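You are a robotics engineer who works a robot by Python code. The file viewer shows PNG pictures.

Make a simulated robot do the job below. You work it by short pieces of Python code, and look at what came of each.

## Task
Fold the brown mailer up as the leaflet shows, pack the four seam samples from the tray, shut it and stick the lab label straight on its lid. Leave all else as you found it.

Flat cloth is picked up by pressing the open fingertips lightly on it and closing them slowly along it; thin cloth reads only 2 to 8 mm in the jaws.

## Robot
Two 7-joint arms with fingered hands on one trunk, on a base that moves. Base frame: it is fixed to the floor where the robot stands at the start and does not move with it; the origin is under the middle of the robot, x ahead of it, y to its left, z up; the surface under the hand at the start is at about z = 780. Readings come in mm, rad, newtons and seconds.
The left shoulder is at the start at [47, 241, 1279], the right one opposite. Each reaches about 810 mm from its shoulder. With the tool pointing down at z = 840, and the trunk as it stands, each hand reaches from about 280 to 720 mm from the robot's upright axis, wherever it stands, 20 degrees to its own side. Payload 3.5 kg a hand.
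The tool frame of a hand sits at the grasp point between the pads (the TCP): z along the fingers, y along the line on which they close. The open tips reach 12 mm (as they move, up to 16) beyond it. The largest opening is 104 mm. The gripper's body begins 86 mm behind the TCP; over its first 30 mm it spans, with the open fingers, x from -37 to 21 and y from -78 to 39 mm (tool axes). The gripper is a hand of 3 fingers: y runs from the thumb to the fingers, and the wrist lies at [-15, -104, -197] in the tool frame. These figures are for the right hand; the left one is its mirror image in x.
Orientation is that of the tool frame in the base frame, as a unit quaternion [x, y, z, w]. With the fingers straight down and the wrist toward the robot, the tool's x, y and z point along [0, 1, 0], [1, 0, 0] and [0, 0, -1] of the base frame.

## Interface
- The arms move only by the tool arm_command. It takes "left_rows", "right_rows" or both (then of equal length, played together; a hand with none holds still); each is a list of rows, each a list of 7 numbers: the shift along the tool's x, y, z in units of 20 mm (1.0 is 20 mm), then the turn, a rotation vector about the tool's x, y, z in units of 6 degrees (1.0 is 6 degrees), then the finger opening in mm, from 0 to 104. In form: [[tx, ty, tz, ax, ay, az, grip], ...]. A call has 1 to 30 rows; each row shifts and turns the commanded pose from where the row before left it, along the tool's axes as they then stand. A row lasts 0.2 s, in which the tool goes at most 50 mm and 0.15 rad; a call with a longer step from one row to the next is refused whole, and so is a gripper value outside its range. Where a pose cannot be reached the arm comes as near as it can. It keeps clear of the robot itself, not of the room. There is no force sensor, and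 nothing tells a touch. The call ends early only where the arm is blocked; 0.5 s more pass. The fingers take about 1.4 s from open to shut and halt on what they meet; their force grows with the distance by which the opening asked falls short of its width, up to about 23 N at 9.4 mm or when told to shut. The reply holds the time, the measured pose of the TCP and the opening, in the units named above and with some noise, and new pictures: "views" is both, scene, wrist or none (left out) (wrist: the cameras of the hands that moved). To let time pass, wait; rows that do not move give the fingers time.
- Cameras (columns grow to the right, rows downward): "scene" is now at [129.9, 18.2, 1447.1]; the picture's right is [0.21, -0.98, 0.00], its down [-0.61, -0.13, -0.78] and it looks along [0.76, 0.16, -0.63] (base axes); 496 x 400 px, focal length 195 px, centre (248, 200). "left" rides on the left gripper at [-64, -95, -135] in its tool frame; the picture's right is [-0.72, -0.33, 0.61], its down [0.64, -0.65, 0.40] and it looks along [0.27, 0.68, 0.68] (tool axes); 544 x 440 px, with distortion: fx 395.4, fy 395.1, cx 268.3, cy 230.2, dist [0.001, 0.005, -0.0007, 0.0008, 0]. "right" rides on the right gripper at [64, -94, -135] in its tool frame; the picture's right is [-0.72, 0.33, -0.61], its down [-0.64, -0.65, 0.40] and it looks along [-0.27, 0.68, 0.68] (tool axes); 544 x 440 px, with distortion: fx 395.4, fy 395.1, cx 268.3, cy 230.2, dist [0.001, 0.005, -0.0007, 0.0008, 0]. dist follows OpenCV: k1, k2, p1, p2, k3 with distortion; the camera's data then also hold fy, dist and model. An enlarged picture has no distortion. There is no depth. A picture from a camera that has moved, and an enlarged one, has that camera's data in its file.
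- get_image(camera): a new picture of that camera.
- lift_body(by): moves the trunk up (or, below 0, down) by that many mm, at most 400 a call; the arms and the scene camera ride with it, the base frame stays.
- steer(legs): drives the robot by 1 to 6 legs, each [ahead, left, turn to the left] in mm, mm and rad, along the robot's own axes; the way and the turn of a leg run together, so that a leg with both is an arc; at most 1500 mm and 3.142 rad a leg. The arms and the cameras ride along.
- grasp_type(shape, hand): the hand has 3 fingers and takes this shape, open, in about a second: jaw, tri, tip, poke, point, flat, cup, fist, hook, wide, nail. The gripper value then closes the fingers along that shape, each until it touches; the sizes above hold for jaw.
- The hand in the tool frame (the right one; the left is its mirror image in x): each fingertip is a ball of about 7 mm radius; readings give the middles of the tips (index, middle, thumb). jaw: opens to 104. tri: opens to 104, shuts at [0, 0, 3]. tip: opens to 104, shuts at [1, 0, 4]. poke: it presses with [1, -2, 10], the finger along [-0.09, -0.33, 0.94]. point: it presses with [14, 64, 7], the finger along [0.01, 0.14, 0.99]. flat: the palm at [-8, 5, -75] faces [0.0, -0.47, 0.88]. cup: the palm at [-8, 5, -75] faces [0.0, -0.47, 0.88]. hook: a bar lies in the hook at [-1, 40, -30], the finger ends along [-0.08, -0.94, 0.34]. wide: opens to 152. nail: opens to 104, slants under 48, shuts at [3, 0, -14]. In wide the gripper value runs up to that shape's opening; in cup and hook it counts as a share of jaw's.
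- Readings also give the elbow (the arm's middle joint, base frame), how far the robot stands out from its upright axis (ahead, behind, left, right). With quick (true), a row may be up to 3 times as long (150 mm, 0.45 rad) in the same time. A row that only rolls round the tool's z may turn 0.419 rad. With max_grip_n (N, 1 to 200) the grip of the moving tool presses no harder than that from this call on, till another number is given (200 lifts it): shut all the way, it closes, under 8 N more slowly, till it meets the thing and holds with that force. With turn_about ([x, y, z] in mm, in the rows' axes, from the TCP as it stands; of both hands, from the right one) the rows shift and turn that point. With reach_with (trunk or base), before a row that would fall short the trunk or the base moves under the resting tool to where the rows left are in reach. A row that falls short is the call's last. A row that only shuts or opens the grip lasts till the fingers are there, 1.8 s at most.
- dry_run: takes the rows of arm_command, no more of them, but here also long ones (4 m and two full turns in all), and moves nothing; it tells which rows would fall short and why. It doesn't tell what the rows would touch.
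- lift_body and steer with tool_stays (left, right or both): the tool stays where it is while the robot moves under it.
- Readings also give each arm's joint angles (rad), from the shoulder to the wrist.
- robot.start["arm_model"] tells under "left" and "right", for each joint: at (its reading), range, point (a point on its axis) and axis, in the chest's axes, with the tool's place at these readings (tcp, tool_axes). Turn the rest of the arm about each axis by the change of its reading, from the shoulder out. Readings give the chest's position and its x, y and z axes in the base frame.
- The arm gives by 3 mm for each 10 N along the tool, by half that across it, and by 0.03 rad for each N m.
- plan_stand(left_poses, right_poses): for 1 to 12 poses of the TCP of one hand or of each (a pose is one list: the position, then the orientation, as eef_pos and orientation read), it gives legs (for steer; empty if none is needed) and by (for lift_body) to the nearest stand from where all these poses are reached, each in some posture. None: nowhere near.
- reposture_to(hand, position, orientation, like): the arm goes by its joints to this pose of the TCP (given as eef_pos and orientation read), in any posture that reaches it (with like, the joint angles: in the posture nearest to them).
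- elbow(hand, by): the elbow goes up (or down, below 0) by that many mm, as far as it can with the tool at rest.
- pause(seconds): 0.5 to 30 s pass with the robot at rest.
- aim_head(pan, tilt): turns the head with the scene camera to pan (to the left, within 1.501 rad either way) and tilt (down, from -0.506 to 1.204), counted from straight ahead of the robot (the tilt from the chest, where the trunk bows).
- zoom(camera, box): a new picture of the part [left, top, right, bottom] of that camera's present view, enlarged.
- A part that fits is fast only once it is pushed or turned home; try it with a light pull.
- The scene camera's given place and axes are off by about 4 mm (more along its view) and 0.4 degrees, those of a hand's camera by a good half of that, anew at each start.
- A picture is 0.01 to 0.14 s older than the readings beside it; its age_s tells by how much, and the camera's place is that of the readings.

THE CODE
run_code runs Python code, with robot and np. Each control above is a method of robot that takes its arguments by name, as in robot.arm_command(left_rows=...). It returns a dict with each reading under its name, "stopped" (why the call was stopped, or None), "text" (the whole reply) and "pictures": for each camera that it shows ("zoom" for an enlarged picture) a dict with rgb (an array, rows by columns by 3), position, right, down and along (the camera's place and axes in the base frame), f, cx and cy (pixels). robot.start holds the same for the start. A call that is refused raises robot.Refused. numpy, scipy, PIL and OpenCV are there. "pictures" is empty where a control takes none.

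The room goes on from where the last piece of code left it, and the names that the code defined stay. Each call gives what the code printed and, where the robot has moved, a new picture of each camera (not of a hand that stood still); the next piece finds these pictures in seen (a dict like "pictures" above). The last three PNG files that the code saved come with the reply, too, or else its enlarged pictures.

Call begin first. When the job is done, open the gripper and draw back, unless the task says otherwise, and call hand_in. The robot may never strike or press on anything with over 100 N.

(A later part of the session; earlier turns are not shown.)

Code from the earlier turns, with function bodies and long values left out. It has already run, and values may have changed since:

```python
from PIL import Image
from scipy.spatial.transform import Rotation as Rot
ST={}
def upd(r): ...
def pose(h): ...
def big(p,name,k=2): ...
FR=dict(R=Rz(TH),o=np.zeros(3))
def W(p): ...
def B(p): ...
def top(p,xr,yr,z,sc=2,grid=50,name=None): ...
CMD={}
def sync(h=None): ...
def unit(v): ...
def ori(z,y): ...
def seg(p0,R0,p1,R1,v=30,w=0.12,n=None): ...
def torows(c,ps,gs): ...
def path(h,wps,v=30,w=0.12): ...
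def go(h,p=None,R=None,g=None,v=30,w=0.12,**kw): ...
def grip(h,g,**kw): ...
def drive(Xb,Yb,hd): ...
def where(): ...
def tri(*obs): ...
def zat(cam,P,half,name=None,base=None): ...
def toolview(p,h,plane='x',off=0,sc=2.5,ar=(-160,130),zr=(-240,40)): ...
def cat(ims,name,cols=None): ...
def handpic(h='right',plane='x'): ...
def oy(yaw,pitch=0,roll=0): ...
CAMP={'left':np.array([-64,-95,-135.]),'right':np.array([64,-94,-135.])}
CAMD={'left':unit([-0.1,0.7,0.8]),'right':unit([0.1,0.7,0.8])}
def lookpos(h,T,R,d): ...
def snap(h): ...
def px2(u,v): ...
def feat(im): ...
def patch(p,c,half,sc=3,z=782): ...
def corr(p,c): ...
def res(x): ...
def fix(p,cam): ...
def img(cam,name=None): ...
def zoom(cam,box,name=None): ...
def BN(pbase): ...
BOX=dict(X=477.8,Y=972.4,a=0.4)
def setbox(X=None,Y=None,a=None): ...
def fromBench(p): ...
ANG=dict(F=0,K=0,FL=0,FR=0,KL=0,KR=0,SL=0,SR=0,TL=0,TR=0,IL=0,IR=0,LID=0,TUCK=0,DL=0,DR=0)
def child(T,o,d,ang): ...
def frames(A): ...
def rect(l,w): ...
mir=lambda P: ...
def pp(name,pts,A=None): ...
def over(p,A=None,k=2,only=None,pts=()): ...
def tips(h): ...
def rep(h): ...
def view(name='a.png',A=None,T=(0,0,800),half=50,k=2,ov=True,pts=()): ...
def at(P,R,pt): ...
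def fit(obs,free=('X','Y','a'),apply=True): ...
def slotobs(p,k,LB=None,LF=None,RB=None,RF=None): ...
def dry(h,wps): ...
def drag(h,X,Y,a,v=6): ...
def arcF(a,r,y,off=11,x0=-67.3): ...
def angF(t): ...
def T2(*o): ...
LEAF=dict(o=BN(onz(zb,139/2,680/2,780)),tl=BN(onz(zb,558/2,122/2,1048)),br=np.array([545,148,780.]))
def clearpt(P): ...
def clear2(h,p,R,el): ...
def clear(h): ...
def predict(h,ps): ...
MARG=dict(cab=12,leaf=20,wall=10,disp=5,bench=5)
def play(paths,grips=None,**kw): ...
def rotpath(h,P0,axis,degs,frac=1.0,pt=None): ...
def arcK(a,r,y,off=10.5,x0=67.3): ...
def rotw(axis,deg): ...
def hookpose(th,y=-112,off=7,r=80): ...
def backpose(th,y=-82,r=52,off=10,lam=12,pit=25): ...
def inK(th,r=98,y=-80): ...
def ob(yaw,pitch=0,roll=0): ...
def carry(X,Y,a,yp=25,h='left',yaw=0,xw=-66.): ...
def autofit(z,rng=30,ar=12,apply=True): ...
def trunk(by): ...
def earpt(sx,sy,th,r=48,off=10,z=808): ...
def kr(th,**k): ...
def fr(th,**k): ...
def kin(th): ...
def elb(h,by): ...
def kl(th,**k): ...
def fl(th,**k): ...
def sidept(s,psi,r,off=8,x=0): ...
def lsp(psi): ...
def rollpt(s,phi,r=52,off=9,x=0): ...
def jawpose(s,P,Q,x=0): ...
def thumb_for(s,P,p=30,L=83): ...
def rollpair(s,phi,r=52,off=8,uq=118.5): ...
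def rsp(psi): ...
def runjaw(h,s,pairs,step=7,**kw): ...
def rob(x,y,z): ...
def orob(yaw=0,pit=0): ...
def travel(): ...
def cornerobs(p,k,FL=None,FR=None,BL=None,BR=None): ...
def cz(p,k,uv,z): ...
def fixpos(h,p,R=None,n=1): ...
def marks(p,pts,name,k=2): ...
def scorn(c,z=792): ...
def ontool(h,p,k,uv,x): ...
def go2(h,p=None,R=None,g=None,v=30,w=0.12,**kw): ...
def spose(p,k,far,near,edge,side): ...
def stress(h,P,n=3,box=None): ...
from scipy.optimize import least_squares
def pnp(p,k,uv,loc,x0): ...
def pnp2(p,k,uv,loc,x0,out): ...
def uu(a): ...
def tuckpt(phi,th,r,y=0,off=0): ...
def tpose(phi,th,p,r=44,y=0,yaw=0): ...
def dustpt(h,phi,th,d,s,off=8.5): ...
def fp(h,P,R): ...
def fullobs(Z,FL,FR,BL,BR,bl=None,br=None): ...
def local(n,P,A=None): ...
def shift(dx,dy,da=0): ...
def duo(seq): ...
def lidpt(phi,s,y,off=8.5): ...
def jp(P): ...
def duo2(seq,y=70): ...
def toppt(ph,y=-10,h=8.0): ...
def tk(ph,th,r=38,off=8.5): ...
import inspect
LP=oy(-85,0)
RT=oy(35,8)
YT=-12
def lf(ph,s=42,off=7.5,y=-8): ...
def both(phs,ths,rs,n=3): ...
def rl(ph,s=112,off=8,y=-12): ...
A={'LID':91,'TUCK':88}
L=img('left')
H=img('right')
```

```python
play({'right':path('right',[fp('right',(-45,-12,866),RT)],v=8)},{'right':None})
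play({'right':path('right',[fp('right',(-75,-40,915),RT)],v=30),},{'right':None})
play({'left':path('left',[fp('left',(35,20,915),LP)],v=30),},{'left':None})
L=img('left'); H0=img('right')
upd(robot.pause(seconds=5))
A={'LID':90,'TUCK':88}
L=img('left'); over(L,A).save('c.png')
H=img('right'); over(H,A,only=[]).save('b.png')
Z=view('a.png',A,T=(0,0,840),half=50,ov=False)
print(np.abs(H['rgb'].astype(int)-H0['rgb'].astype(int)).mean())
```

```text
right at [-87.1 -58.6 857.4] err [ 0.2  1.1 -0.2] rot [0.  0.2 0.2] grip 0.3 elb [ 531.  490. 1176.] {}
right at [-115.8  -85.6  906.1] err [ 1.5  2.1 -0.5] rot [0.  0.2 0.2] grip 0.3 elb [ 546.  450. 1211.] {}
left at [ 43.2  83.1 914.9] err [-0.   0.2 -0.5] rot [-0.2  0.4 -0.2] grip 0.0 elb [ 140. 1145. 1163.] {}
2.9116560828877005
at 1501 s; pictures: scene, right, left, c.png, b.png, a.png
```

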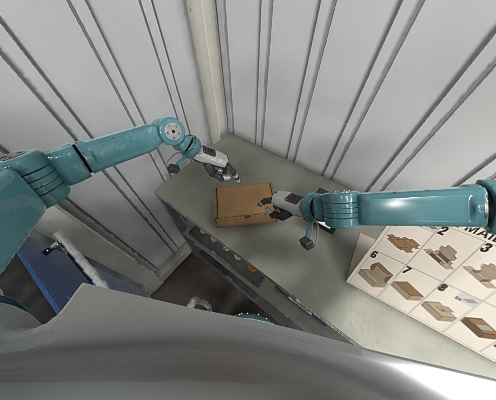

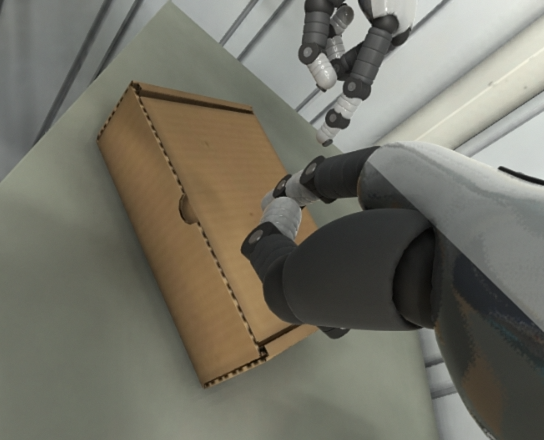

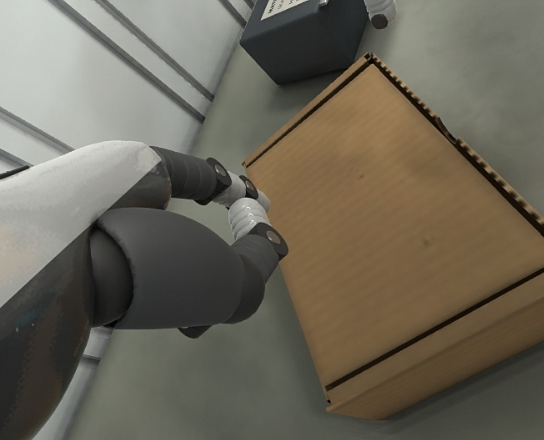

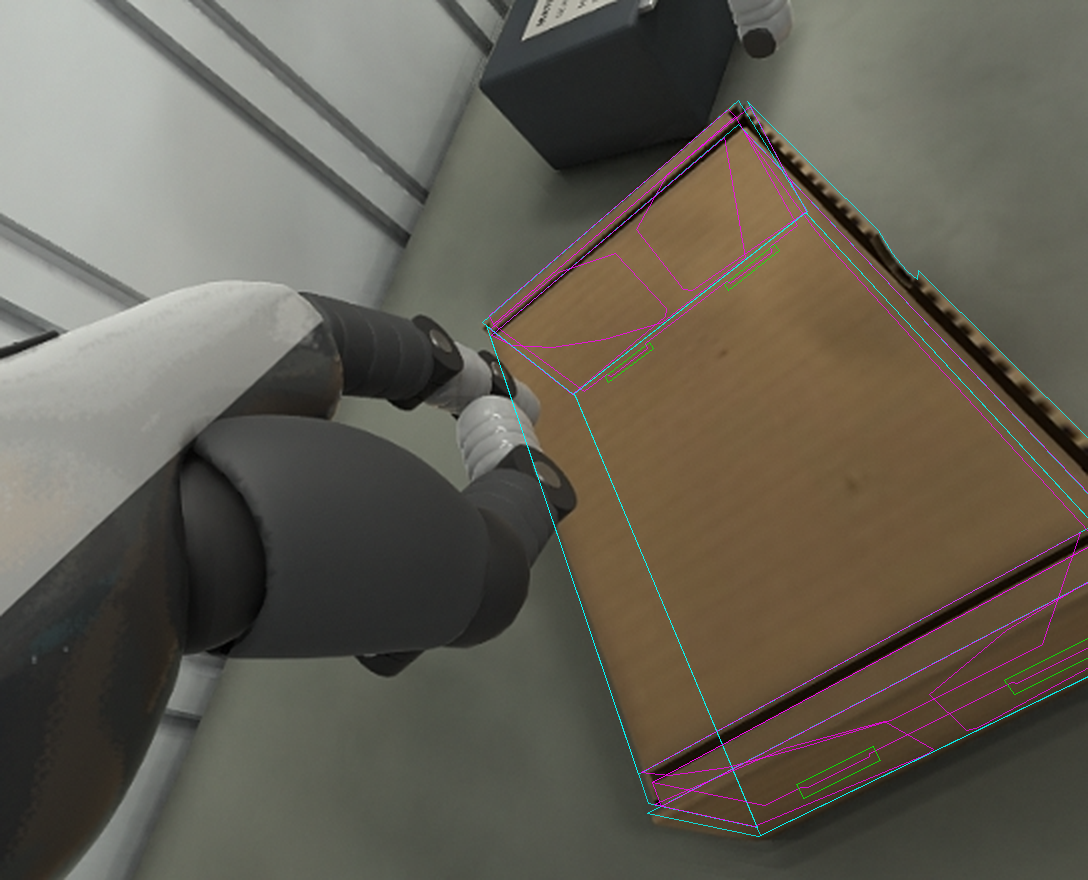

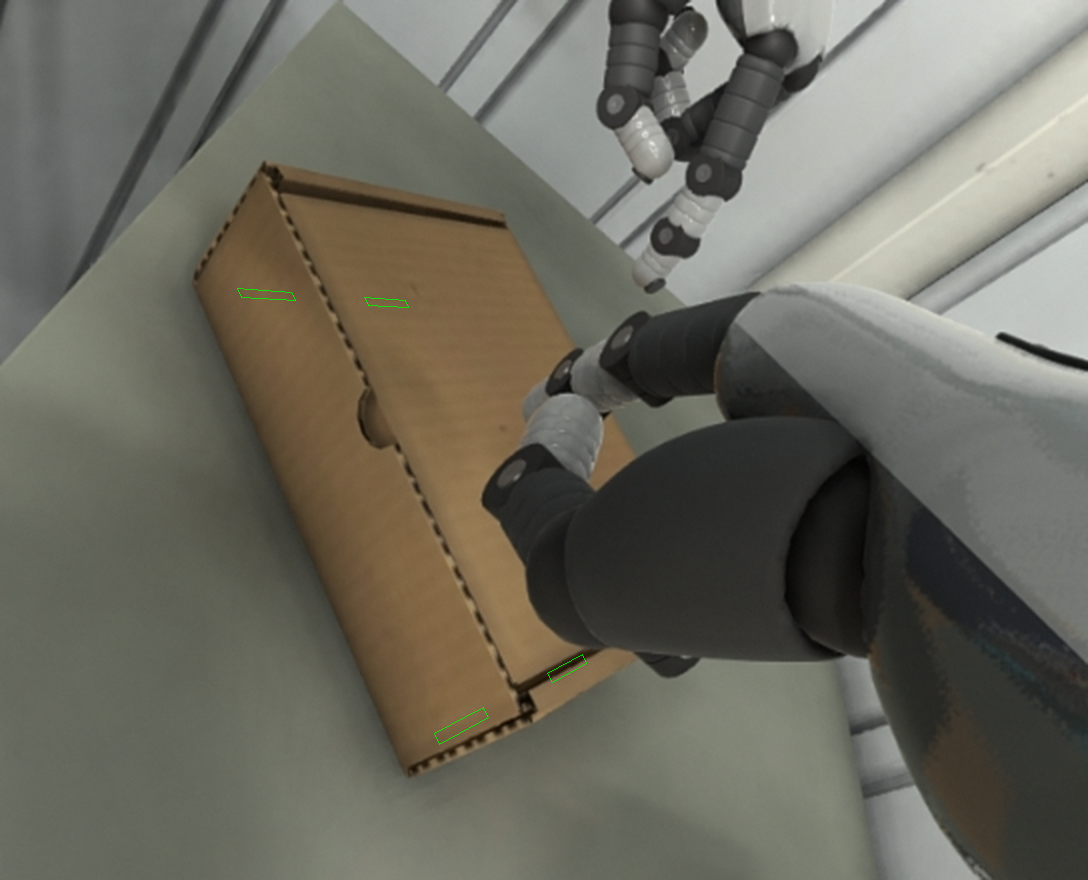

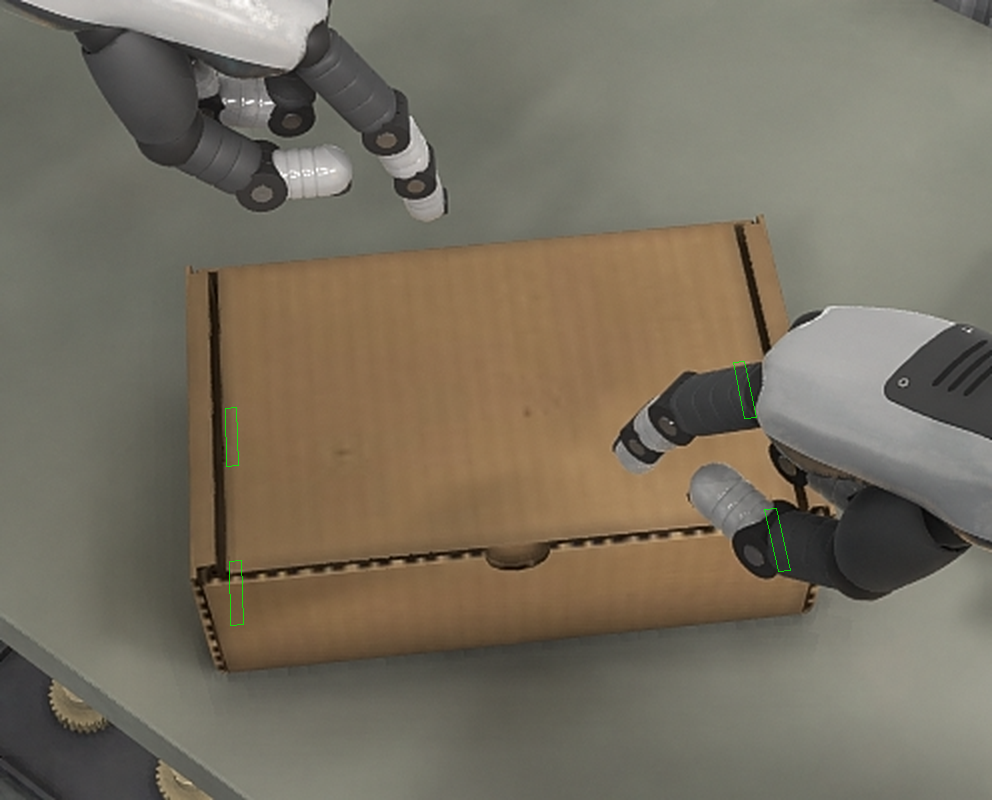

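```python
BOXSHUT=dict(BOX); ANG['LID']=91; ANG['TUCK']=88
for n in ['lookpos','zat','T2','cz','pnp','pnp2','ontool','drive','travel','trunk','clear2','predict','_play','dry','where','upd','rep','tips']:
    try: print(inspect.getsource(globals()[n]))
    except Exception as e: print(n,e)
print(MARG)
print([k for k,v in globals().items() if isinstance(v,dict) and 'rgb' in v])
```

```text
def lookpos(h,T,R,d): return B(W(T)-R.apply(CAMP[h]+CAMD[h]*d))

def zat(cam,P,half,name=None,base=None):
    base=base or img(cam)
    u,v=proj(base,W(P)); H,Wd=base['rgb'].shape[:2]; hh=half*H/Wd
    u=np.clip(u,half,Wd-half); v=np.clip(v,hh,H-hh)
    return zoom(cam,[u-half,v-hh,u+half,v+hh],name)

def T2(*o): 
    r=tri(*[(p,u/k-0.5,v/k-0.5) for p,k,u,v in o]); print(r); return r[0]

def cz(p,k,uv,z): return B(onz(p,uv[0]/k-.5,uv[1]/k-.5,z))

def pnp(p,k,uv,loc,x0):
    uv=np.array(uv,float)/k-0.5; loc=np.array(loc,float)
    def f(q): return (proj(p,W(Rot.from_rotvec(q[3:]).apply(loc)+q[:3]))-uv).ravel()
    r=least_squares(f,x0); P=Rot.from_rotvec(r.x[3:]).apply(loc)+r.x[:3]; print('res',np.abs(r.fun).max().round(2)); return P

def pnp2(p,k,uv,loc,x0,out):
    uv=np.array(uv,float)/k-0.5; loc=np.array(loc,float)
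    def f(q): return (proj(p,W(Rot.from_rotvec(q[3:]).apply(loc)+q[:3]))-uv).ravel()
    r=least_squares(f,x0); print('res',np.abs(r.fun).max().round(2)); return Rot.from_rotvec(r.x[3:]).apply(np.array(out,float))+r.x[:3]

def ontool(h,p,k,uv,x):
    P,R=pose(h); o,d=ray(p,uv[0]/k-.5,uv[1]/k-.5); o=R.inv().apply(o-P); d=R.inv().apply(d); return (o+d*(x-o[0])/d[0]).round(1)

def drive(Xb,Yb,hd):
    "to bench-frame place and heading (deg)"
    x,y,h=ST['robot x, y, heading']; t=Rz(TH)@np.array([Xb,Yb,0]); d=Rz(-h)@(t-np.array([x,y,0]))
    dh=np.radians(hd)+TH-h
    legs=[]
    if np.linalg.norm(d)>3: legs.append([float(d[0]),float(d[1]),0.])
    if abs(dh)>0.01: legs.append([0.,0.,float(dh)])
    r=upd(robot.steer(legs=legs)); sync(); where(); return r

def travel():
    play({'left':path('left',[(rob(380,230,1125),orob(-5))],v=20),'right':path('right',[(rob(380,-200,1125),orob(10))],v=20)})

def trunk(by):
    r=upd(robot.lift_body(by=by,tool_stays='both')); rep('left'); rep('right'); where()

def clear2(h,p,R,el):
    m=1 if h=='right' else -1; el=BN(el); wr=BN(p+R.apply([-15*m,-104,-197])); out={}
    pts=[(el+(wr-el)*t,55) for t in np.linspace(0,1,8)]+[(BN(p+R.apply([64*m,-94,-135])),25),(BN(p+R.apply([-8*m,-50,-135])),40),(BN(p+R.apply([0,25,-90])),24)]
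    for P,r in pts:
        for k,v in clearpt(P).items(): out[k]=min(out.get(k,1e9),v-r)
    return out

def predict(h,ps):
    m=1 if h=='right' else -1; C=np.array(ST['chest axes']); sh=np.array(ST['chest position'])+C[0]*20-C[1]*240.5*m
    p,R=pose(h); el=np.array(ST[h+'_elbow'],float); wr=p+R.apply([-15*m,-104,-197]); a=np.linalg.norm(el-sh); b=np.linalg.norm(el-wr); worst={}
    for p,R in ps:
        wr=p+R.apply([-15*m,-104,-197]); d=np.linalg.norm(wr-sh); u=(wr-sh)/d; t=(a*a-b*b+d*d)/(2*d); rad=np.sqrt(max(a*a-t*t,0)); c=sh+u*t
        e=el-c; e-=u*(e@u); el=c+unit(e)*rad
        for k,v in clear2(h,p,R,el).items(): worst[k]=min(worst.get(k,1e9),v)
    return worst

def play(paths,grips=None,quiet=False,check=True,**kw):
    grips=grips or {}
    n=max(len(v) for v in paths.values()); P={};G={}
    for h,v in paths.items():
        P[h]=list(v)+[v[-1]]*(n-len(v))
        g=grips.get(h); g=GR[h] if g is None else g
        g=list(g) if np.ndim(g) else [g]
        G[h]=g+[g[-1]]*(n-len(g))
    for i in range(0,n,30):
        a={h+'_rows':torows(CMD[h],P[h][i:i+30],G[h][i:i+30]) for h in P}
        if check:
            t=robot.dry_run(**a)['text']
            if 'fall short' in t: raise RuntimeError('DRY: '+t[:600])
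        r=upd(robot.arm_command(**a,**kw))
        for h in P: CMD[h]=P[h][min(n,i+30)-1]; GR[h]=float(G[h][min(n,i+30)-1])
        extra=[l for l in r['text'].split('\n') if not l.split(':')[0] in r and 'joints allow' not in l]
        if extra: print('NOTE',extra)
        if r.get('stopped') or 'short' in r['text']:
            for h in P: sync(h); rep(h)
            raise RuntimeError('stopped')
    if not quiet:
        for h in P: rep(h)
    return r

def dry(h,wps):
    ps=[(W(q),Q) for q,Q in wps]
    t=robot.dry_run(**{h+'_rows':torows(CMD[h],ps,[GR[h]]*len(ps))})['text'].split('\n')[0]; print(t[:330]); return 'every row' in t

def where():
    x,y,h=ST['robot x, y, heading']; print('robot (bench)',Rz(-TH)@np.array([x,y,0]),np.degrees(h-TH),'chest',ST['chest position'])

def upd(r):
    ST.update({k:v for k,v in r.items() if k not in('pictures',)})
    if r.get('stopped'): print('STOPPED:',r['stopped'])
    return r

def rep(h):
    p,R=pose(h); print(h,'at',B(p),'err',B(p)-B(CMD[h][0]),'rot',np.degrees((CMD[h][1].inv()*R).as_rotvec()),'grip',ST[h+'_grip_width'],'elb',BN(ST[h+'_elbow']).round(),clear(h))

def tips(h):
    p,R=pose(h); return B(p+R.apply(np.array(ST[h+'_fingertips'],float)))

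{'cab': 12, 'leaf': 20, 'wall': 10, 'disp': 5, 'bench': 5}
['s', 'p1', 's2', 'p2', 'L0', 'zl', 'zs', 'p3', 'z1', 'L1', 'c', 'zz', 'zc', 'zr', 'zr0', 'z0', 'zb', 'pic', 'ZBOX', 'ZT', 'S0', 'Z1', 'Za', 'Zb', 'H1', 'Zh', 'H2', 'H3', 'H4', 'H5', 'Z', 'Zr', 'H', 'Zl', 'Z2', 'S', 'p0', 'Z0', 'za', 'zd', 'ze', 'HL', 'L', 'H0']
at 1501 s; pictures: none, as the robot has not moved
```

```python
print(CAMP,CAMD)
setbox(0,0,0)
rep('left'); rep('right'); where()
for yaw in (50,35,20):
    R=oy(yaw,0); P=lookpos('right',(660,712,850),R,300); print(yaw,P,predict('right',path('right',[(P,R)]))); dry('right',[(P,R)])
```

```text
{'left': array([ -64.,  -95., -135.]), 'right': array([  64.,  -94., -135.])} {'left': array([-0.1,  0.7,  0.7]), 'right': array([0.1, 0.7, 0.7])}
left at [ 486.2 1054.1  914.4] err [ 0.1  0.1 -1. ] rot [-0.1  0.3 -0.2] grip 0.0 elb [ 141. 1144. 1160.] {}
right at [485.8 822.  906.2] err [-1.5  2.3 -0.4] rot [0.  0.2 0.2] grip 0.3 elb [ 546.  450. 1211.] {}
robot (bench) [ 98.  645.6   0. ] 26.06681584566114 chest [506.2, 435.7, 1273.4]
50 [664.5 574.1 939.8] {'cab': np.float64(395.14381378925606), 'leaf': np.float64(-14.155690718799324), 'wall': np.float64(145.3828479632142), 'disp': np.float64(142.80854135085397), 'bench': np.float64(198.03308781314058)}
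every row is in reach
35 [628.7 577.7 939.8] {'cab': np.float64(391.1436931538532), 'leaf': np.float64(3.0290532436153867), 'wall': np.float64(176.80920650275755), 'disp': np.float64(145.55903629535382), 'bench': np.float64(198.3212785969589)}
every row is in reach
20 [595.  590.3 939.8] {'cab': np.float64(385.92575770427385), 'leaf': np.float64(-3.9126630232528647), 'wall': np.float64(207.4989354821962), 'disp': np.float64(149.09290809140504), 'bench': np.float64(198.674390565061)}
every row is in reach
at 1501 s; pictures: scene
```

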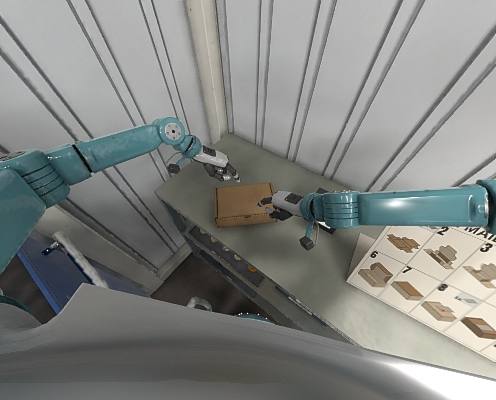

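```python
print(LEAF)
for yaw,pit,d in ((35,20,300),(20,20,300),(35,30,280),(20,35,280),(10,35,280),(45,10,320)):
    R=oy(yaw,pit); P=lookpos('right',(650,730,850),R,d); print(yaw,pit,P,{k:int(v) for k,v in predict('right',path('right',[(P,R)])).items()},end=' '); dry('right',[(P,R)])
for yaw,pit,d in ((-60,0,300),(-45,10,300),(-75,0,320)):
    R=oy(yaw,pit); P=lookpos('left',(650,712,850),R,d); print(yaw,pit,P,{k:int(v) for k,v in predict('left',path('left',[(P,R)])).items()},end=' '); dry('left',[(P,R)])
```

```text
{'o': array([491. , 560.8, 780. ]), 'tl': array([ 631.4,  580.4, 1048. ]), 'br': array([545., 148., 780.])}
35 20 [598.6 581.6 899.2] {'cab': 388, 'leaf': -15, 'wall': 233, 'disp': 125, 'bench': 188} every row is in reach
20 20 [562.  600.  899.2] {'cab': 379, 'leaf': 23, 'wall': 247, 'disp': 133, 'bench': 188} every row is in reach
35 30 [607.6 590.1 870. ] {'cab': 387, 'leaf': -20, 'wall': 237, 'disp': 102, 'bench': 134} every row is in reach
20 35 [571.6 605.4 859.9] {'cab': 377, 'leaf': 15, 'wall': 246, 'disp': 105, 'bench': 111} every row is in reach
10 35 [551.2 621.  859.9] {'cab': 370, 'leaf': 44, 'wall': 247, 'disp': 111, 'bench': 111} every row is in reach
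45 10 [622.9 570.1 933.1] {'cab': 392, 'leaf': -15, 'wall': 196, 'disp': 145, 'bench': 197} every row is in reach
-60 0 [678.9 846.1 939.8] {'cab': 179, 'leaf': 227, 'wall': 134, 'disp': 161, 'bench': 203} left hand would fall short: row 1 (row 1: the arm is stretched; short by 60.0 mm and 0.07 rad; the last pose is in reach with the trunk moved by -100.0 mm; with reach_with the robot looks for a place from which the rows are in reach)
-45 10 [633.3 859.  920.8] {'cab': 177, 'leaf': 250, 'wall': 158, 'disp': 155, 'bench': 202} every row is in reach
-75 0 [711.1 847.2 954.8] {'cab': 181, 'leaf': 233, 'wall': 96, 'disp': 175, 'bench': 204} left hand would fall short: row 1 (row 1: the arm is stretched; short by 125.0 mm and 0.244 rad; no clear posture reaches the last pose from here; it does with the base 100.0 mm ahead and 0.0 to the left and the trunk moved by -150.0; with reach_with the robot looks for a place from which the rows are in reach)
at 1501 s; pictures: scene
```

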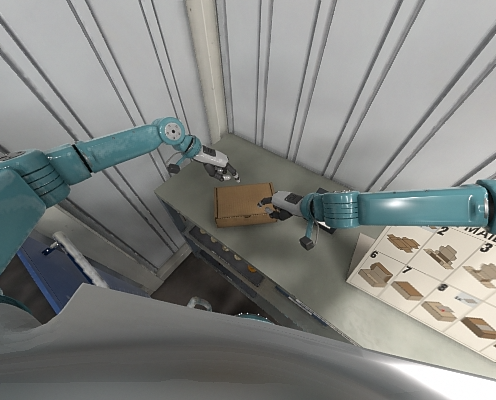

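```python
R=oy(8,22); P=lookpos('right',(650,730,850),R,300); print(P)
play({'right':path('right',[((480,760,950),oy(40,10)),(P,R)],v=25)},{'right':None})
D1=img('right'); big(D1).save('a.png') if False else over(D1,only=[]).save('a.png')
D1z=zat('right',(660,712,840),130); over(D1z,only=[]).save('b.png')
DS=zat('scene',(660,712,840),42); over(DS,only=[]).save('c.png')
```

```text
[535.2 620.9 894.8]
right at [534.8 620.3 895.8] err [-0.4 -0.6  1. ] rot [ 0.2  0.2 -0.1] grip 0.3 elb [ 500.  347. 1129.] {}
at 1504 s; pictures: scene, right, a.png, b.png, c.png
```

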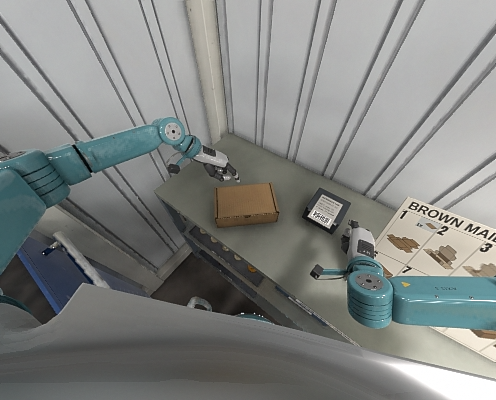

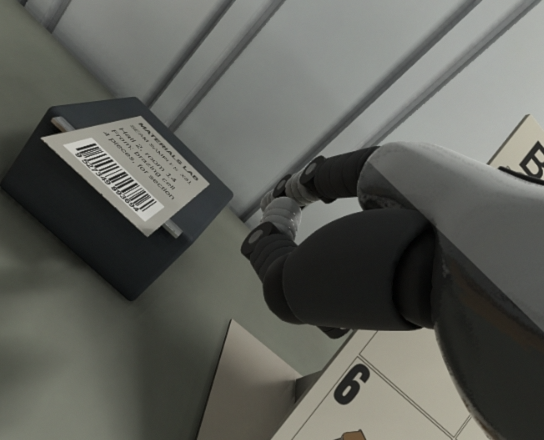

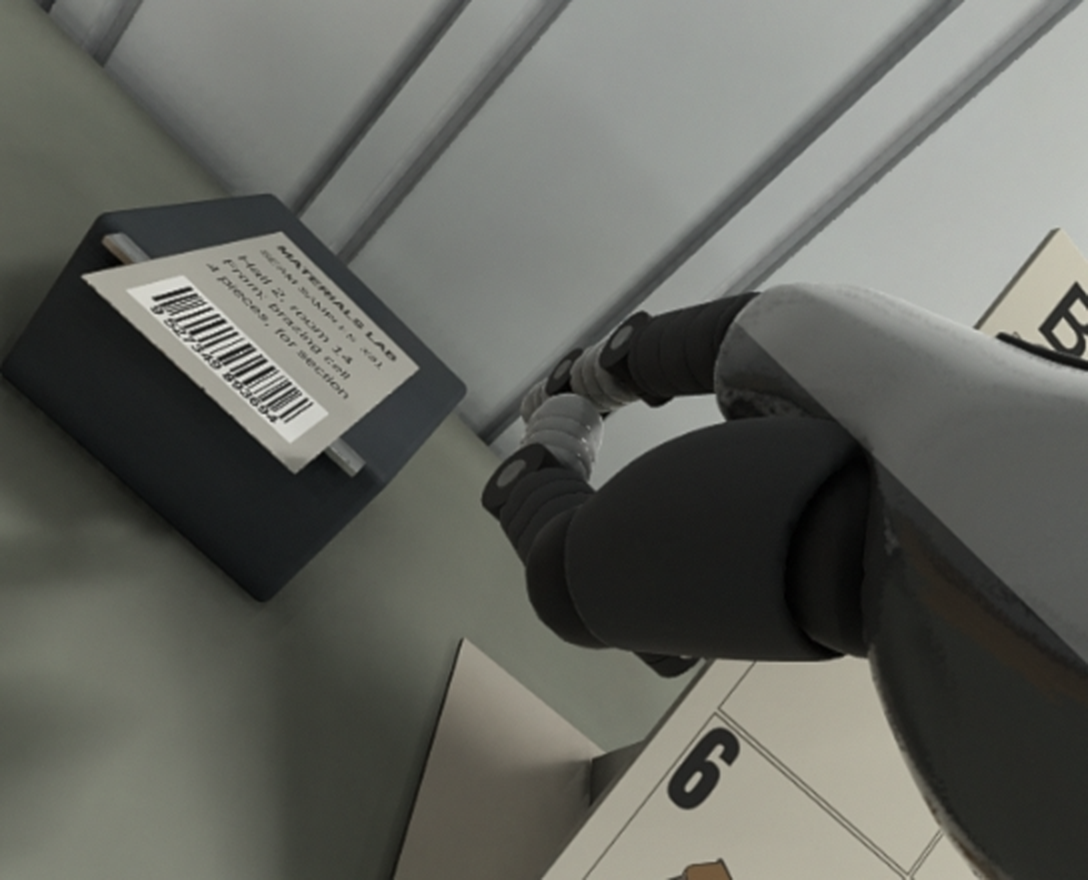

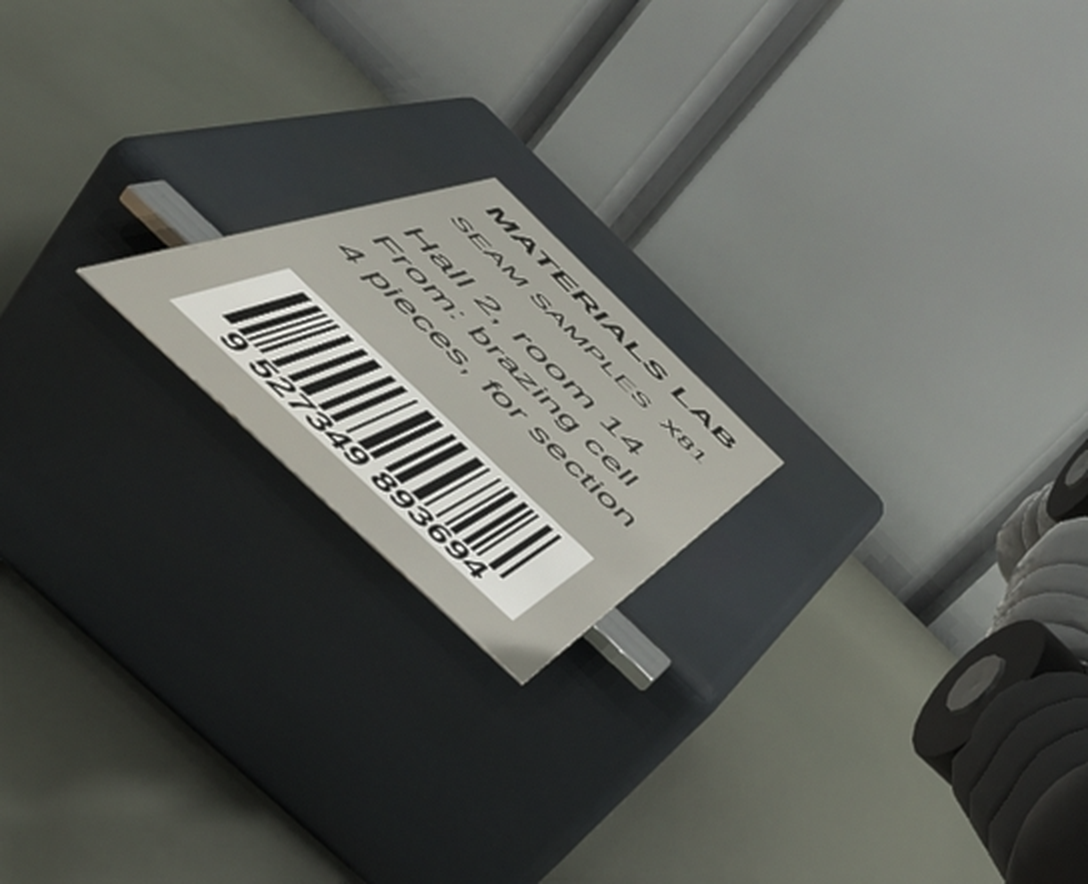

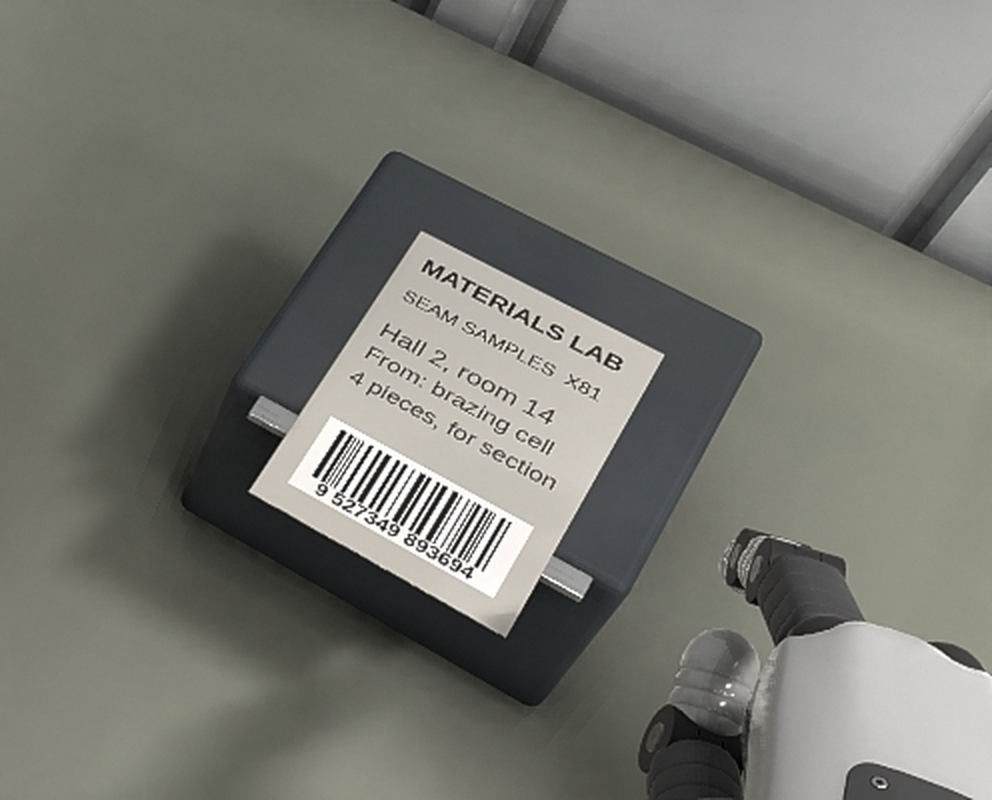

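```python
pairs={'LFL':((76,270),(249,491)),'LFR':((524,685),(506,638)),'LBR':((784,462),(665,354)),'LBL':((496,178),(420,231)),
'barL':((123,187),(249,410)),'barR':((649,683),(583,597)),'dBL':((478,98),(393,151)),'dBR':((884,505),(762,333)),'dFL':((120,141),(236,382)),'dFR':((712,705),(627,590))}
LB={}
for k,(a,b) in pairs.items():
    print(k,end=' '); LB[k]=T2((D1z,2,*a),(DS,2,*b))
print(cz(DS,2,(536,706),780),cz(D1,2,(262,600),780),cz(DS,2,(183,502),780))
for a,b in (('LFL','LFR'),('LBL','LBR'),('LFL','LBL'),('LFR','LBR')): d=LB[b]-LB[a]; print(a,b,np.linalg.norm(d),np.degrees(np.arctan2(d[1],d[0])),d[2])
for k in ('s','p1','s2','p2','L0','zl','zs','p3','z1','L1'): p=globals()[k]; print(k,p['rgb'].shape,BN(p['position']),p['f'])
```

```text
LFL (array([576.5, 754.7, 856.9]), array([0., 0.]))
LFR (array([576.2, 679.3, 857.6]), array([0.4, 0.4]))
LBR (array([691.2, 680.3, 856.5]), array([0.3, 0.3]))
LBL (array([690.1, 755.7, 856.6]), array([0.2, 0.2]))
barL (array([602.4, 767.6, 854.3]), array([0.3, 0.3]))
barR (array([602.6, 667.9, 854.5]), array([0.6, 0.6]))
dBL (array([715.5, 775.6, 855.1]), array([0.5, 0.5]))
dBR (array([717.7, 660.4, 854.2]), array([0.3, 0.3]))
dFL (array([608.3, 774.6, 855.5]), array([0.1, 0.1]))
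dFR (array([613.3, 658.9, 852.7]), array([0.5, 0.5]))
[613.8 658.2 780. ] [616.6 660.5 780. ] [613.  775.6 780. ]
LFL LFR 75.37782869630088 -90.20110054971484 0.7198076727280522
LBL LBR 75.33613951061147 -89.11091219633254 -0.11968790241598981
LFL LBL 113.55412603666667 0.4989978115920616 -0.2881474325100726
LFR LBR 114.99318362134196 0.5161717438455721 -1.1276430076541146
s (400, 496, 3) [  90.3   95.1 1447.1] 195.4
p1 (400, 496, 3) [  47.   106.2 1432.7] 195.4
s2 (400, 496, 3) [ 103.2   76.6 1441.6] 195.4
p2 (400, 496, 3) [  99.   575.3 1566.9] 195.4
L0 (440, 544, 3) [ 207.7  795.3 1285.6] 395.4
zl (440, 544, 3) [ 319.4 1082.8 1003.3] 395.4
zs (400, 496, 3) [  99.   575.3 1566.9] 1070.7
p3 (400, 496, 3) [ 173.9  704.7 1555.2] 195.4
z1 (400, 496, 3) [ 173.9  704.7 1555.2] 692.3
L1 (440, 544, 3) [ 306.7  921.3 1286.2] 395.4
at 1504 s; pictures: none, as the robot has not moved
```

```python
import os,glob
print(sorted(glob.glob('*.png'),key=os.path.getmtime))
R=oy(25,10); 
play({'right':path('right',[((500,720,960),R)],v=25)},{'right':None})
r=upd(robot.aim_head(pan=-0.75,tilt=0.75))
S=img('scene'); over(S,only=[]).save('a.png')
```

```text
['s0.png', 't1.png', 'la.png', 'lb.png', 'h1.png', 'zh.png', 'h4.png', 'z1.png', 'h2.png', 'zr.png', 'h3.png', 'zl.png', 's.png', 'p0.png', 'z.png', 'hl.png', 'h.png', 'a.png', 'b.png', 'c.png']
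right at [500.2 722.3 958.6] err [ 0.2  2.3 -1.4] rot [ 0.4 -0.   0.3] grip 0.3 elb [ 527.  413. 1164.] {}
at 1507 s; pictures: scene, right, a.png
```

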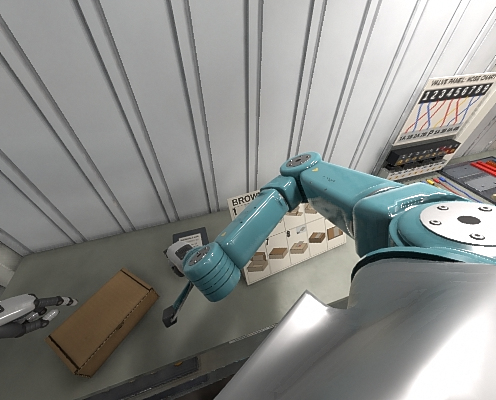

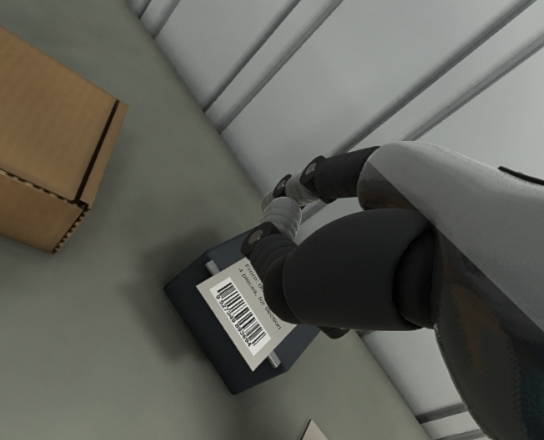

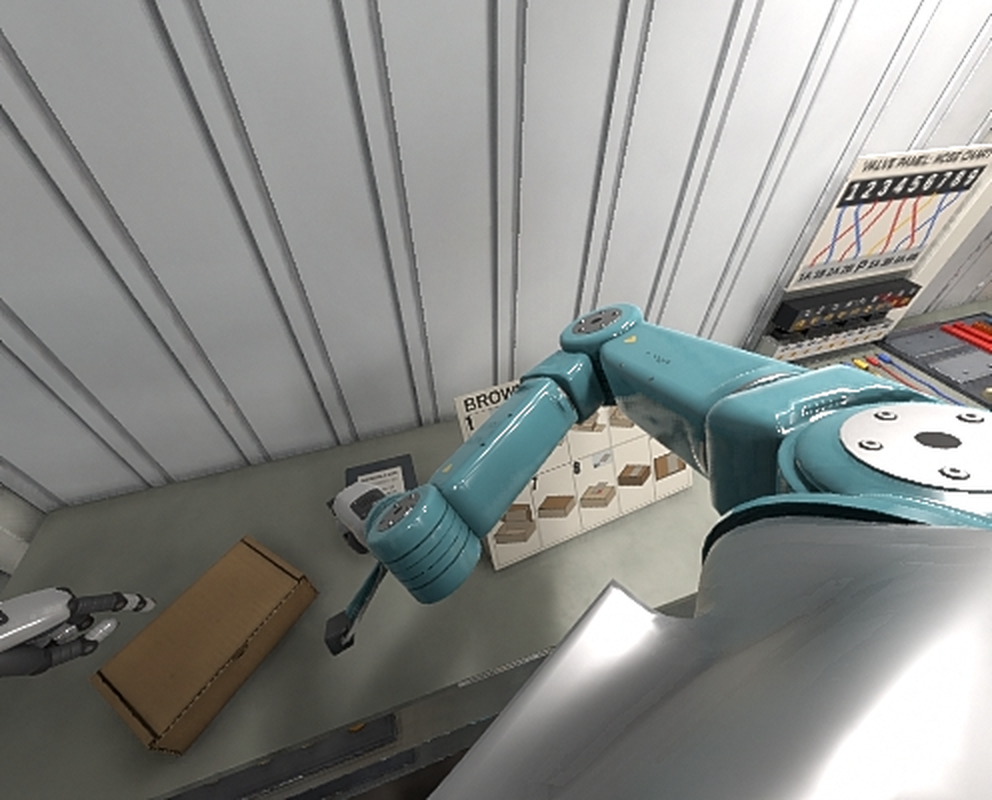

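```python
LZ=zoom('scene',[280,212,352,270]); over(LZ,only=[],k=2.4).save('a.png')
Image.open('lb.png').save('b.png')
print(Image.open('lb.png').size)
```

```text
(992, 800)
at 1507 s; pictures: a.png, b.png
```

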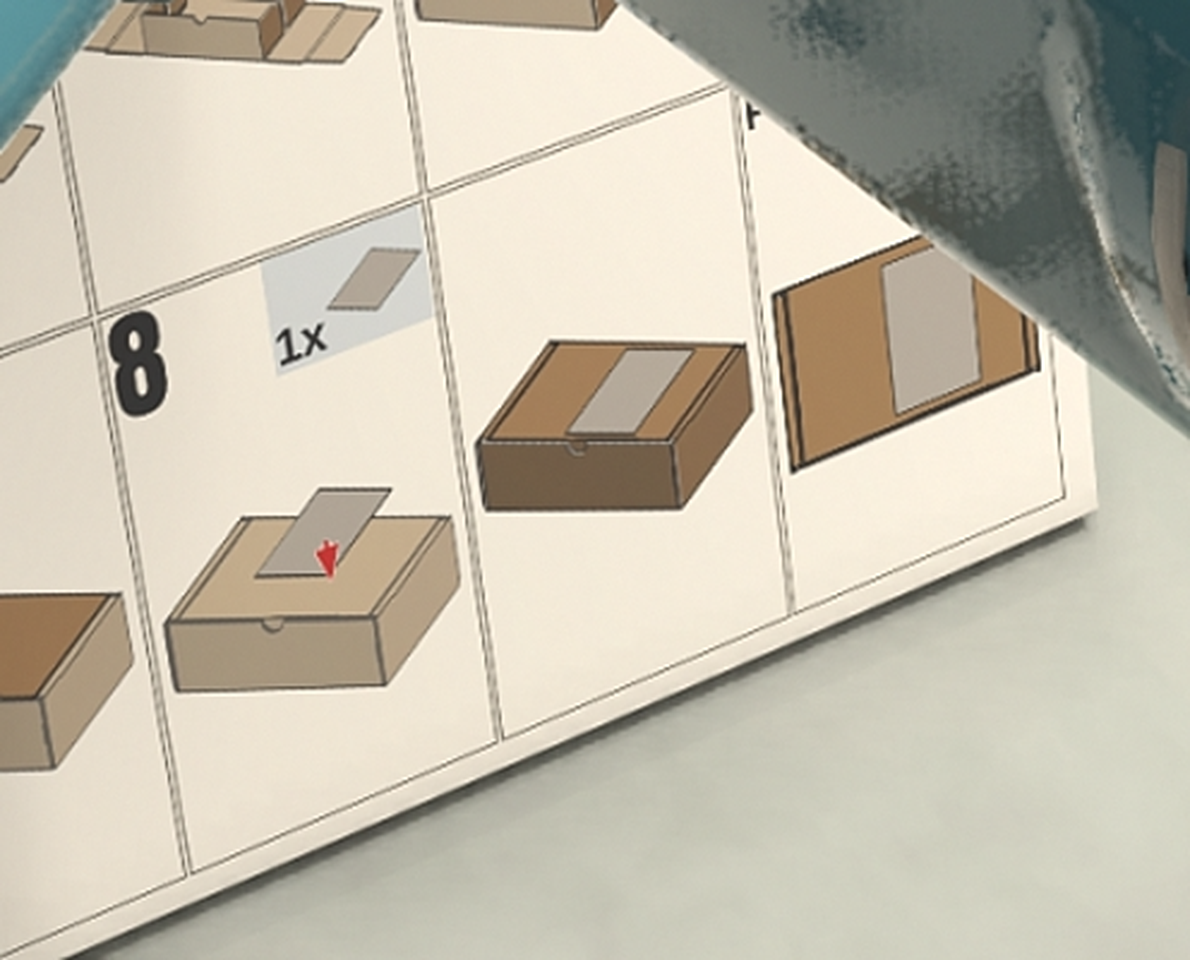

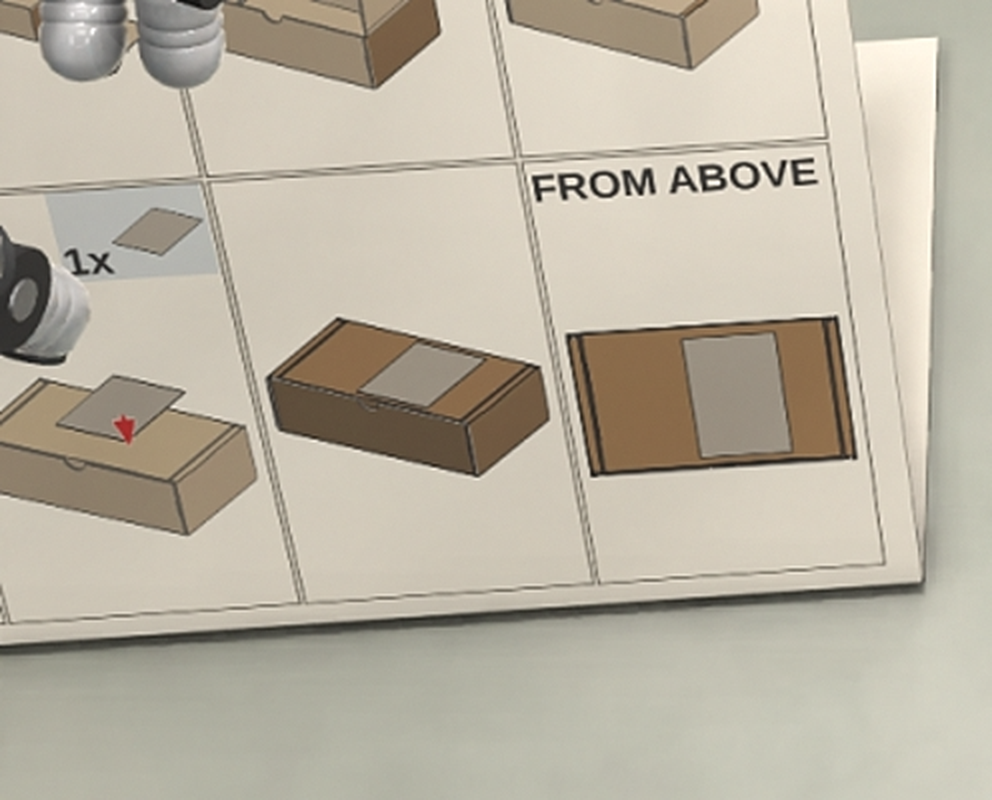

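```python
r=upd(robot.aim_head(pan=-0.1,tilt=0.95))
AM=robot.start['arm_model']
import pprint; pprint.pprint(AM,width=200)
print({k:v for k,v in ST.items() if k not in('text','arm_model')})
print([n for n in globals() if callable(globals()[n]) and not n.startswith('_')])
```

```text
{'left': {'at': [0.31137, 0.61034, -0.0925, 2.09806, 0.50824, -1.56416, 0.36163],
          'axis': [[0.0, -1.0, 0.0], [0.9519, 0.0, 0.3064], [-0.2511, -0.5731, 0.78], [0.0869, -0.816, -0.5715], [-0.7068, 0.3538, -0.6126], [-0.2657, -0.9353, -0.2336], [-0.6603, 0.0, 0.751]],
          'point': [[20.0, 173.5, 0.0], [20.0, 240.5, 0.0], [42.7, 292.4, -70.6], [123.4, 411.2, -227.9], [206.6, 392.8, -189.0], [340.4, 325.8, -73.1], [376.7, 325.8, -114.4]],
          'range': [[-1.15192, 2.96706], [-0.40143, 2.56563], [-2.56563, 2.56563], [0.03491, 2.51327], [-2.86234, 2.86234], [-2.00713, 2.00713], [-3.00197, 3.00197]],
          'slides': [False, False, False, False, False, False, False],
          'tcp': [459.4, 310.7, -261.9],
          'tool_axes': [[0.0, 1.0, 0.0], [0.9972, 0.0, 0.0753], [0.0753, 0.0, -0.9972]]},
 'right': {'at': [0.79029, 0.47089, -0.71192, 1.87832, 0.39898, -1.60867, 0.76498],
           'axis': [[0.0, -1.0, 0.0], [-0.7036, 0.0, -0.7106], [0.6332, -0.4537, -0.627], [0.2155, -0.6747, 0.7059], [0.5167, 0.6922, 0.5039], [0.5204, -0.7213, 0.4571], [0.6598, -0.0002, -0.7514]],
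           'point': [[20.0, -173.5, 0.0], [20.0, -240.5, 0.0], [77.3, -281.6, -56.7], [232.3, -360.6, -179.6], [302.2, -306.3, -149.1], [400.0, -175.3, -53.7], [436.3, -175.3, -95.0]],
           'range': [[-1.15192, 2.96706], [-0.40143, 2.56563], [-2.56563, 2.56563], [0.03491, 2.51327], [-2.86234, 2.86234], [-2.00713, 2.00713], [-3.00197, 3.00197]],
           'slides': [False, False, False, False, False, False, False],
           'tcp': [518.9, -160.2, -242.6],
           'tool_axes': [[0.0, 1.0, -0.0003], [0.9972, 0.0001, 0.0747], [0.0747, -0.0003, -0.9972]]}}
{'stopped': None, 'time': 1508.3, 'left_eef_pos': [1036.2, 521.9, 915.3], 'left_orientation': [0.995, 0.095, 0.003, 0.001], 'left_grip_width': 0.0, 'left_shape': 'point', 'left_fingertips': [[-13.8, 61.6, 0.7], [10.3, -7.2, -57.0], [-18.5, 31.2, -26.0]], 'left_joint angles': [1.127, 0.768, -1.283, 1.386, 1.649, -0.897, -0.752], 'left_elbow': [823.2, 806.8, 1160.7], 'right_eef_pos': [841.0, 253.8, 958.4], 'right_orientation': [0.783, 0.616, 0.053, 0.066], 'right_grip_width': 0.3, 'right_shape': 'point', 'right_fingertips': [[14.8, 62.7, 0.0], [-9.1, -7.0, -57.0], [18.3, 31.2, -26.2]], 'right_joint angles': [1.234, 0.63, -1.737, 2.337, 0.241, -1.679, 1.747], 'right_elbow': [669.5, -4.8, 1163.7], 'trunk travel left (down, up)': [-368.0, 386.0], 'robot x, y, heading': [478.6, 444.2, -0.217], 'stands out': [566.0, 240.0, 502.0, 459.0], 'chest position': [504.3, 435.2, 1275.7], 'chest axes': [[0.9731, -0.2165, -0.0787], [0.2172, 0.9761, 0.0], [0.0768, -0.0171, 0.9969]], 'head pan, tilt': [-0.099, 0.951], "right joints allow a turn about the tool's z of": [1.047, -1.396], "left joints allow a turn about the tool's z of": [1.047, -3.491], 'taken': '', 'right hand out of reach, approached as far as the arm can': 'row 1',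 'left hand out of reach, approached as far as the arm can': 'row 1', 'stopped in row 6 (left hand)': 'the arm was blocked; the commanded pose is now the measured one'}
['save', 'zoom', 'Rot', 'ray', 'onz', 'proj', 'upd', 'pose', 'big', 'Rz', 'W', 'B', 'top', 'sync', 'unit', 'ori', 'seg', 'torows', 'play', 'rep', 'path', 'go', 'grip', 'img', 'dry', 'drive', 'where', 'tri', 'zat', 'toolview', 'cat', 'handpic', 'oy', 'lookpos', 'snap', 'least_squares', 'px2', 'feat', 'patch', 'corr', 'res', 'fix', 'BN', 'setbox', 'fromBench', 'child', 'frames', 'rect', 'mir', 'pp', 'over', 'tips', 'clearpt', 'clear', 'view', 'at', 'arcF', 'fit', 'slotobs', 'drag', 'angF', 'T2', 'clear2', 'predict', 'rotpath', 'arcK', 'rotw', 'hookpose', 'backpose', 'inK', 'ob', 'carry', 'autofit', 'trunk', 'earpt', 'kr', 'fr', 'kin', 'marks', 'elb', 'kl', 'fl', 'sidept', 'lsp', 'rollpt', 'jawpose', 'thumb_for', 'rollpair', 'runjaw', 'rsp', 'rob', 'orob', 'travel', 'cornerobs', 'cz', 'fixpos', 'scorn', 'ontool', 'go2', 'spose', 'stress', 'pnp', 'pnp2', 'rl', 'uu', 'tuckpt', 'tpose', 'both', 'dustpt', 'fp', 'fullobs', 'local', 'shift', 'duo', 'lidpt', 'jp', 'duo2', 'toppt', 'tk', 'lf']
at 1508 s; pictures: scene
```

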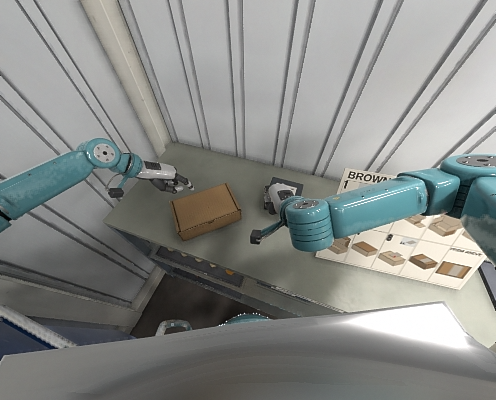

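```python
def FK(h,q):
    m=AM[h]; T=np.eye(4); pts=[]
    for i in range(7):
        a=unit(np.array(m['axis'][i])); p=np.array(m['point'][i]); Rm=Rot.from_rotvec(a*(q[i]-m['at'][i])).as_matrix()
        pts.append(T[:3,:3]@p+T[:3,3])
        M=np.eye(4); M[:3,:3]=Rm; M[:3,3]=p-Rm@p; T=T@M
    C=np.array(ST['chest axes']).T; o=np.array(ST['chest position'])
    P=C@(T[:3,:3]@np.array(m['tcp'])+T[:3,3])+o; Rm=C@T[:3,:3]@np.array(m['tool_axes']).T
    return P,Rot.from_matrix(Rm),[C@x+o for x in pts]
def IK(h,P,R,q0,wq=3.):
    lo,hi=np.array(AM[h]['range']).T; q0=np.clip(np.array(q0,float),lo+1e-3,hi-1e-3)
    def f(q):
        p,r,_=FK(h,q); return np.r_[p-P,200*(r*R.inv()).as_rotvec(),wq*(q-q0)]
    s=least_squares(f,q0,bounds=(lo,hi)); return s.x,np.linalg.norm(s.fun[:6])
for h in ('left','right'):
    P,R,pts=FK(h,ST[h+'_joint angles']); print(P-pose(h)[0],np.degrees((R*pose(h)[1].inv()).as_rotvec()),pts[3]-np.array(ST[h+'_elbow']),R.inv().apply(pts[5]-P),R.inv().apply(pts[6]-P))
def pu(yaw,down=0,roll=0):
    "palm up: tool z horizontal toward yaw (tilted down by 'down'), tool y down"
    a=np.radians(yaw); f=np.array([np.cos(a),np.sin(a),0]); z=np.array([0,0,-1.]); p=np.radians(down)
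    zz=f*np.cos(p)+z*np.sin(p); yy=z*np.cos(p)-f*np.sin(p); Q=Rot.from_rotvec(zz*np.radians(roll))
    return ori(zz,Q.apply(yy))
q=np.array(ST['right_joint angles']); q2=q.copy(); q2[6]-=np.pi
P,R,_=FK('right',q2); print(B(P),FR['R'].T@R.apply([0,0,1]),FR['R'].T@R.apply([0,1,0]))
for P,R in (((540,717,857),pu(0)),((584,717,857),pu(0)),((540,750,920),pu(10)),((494,919,920),pu(43.6)),((494,919,876),pu(43.6,14))):
    q2,e=IK('right',W(P),R,q2); el=FK('right',q2)[2][3]; print(P,q2.round(2),round(e,1),BN(el).round(),{k:int(v) for k,v in clear2('right',W(P),R,el).items()})
```

```text
[-1.1 -1.5 -0.8] [ 0.   0.1 -0. ] [-2.4 -1.3  2.7] [  15.1 -104.4 -197.2] [  15.1  -71.4 -153.3]
[-0.2 -1.5  0.8] [-0.  -0.1 -0.1] [-1.  -1.5  1. ] [ -15.2 -104.4 -197.3] [ -15.1  -71.3 -153.4]
[ 557.5  713.5 1010.7] [ 0.9  0.4 -0.1] [-0.1 -0.  -1. ]
(540, 717, 857) [ 0.9  0.2 -1.8  1.7 -0.  -1.8 -1. ] 0.1 [ 457.  498. 1062.] {'cab': 280, 'leaf': 113, 'wall': 337, 'disp': 135, 'bench': 28}
(584, 717, 857) [ 0.9  0.3 -1.8  1.6  0.  -1.7 -1. ] 0.0 [ 471.  490. 1075.] {'cab': 316, 'leaf': 106, 'wall': 324, 'disp': 92, 'bench': 28}
(540, 750, 920) [ 1.   0.3 -1.8  1.9  0.  -1.8 -1.1] 0.0 [ 484.  499. 1093.] {'cab': 291, 'leaf': 104, 'wall': 311, 'disp': 140, 'bench': 91}
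(494, 919, 920) [ 1.1  0.1 -1.9  1.6  0.  -1.3 -1.4] 0.0 [ 476.  567. 1117.] {'cab': 255, 'leaf': 114, 'wall': 318, 'disp': 177, 'bench': 91}
(494, 919, 876) [ 1.1  0.  -1.9  1.5  0.3 -1.2 -1.6] 0.0 [ 472.  575. 1117.] {'cab': 265, 'leaf': 118, 'wall': 322, 'disp': 175, 'bench': 69}
at 1508 s; pictures: none, as the robot has not moved
```

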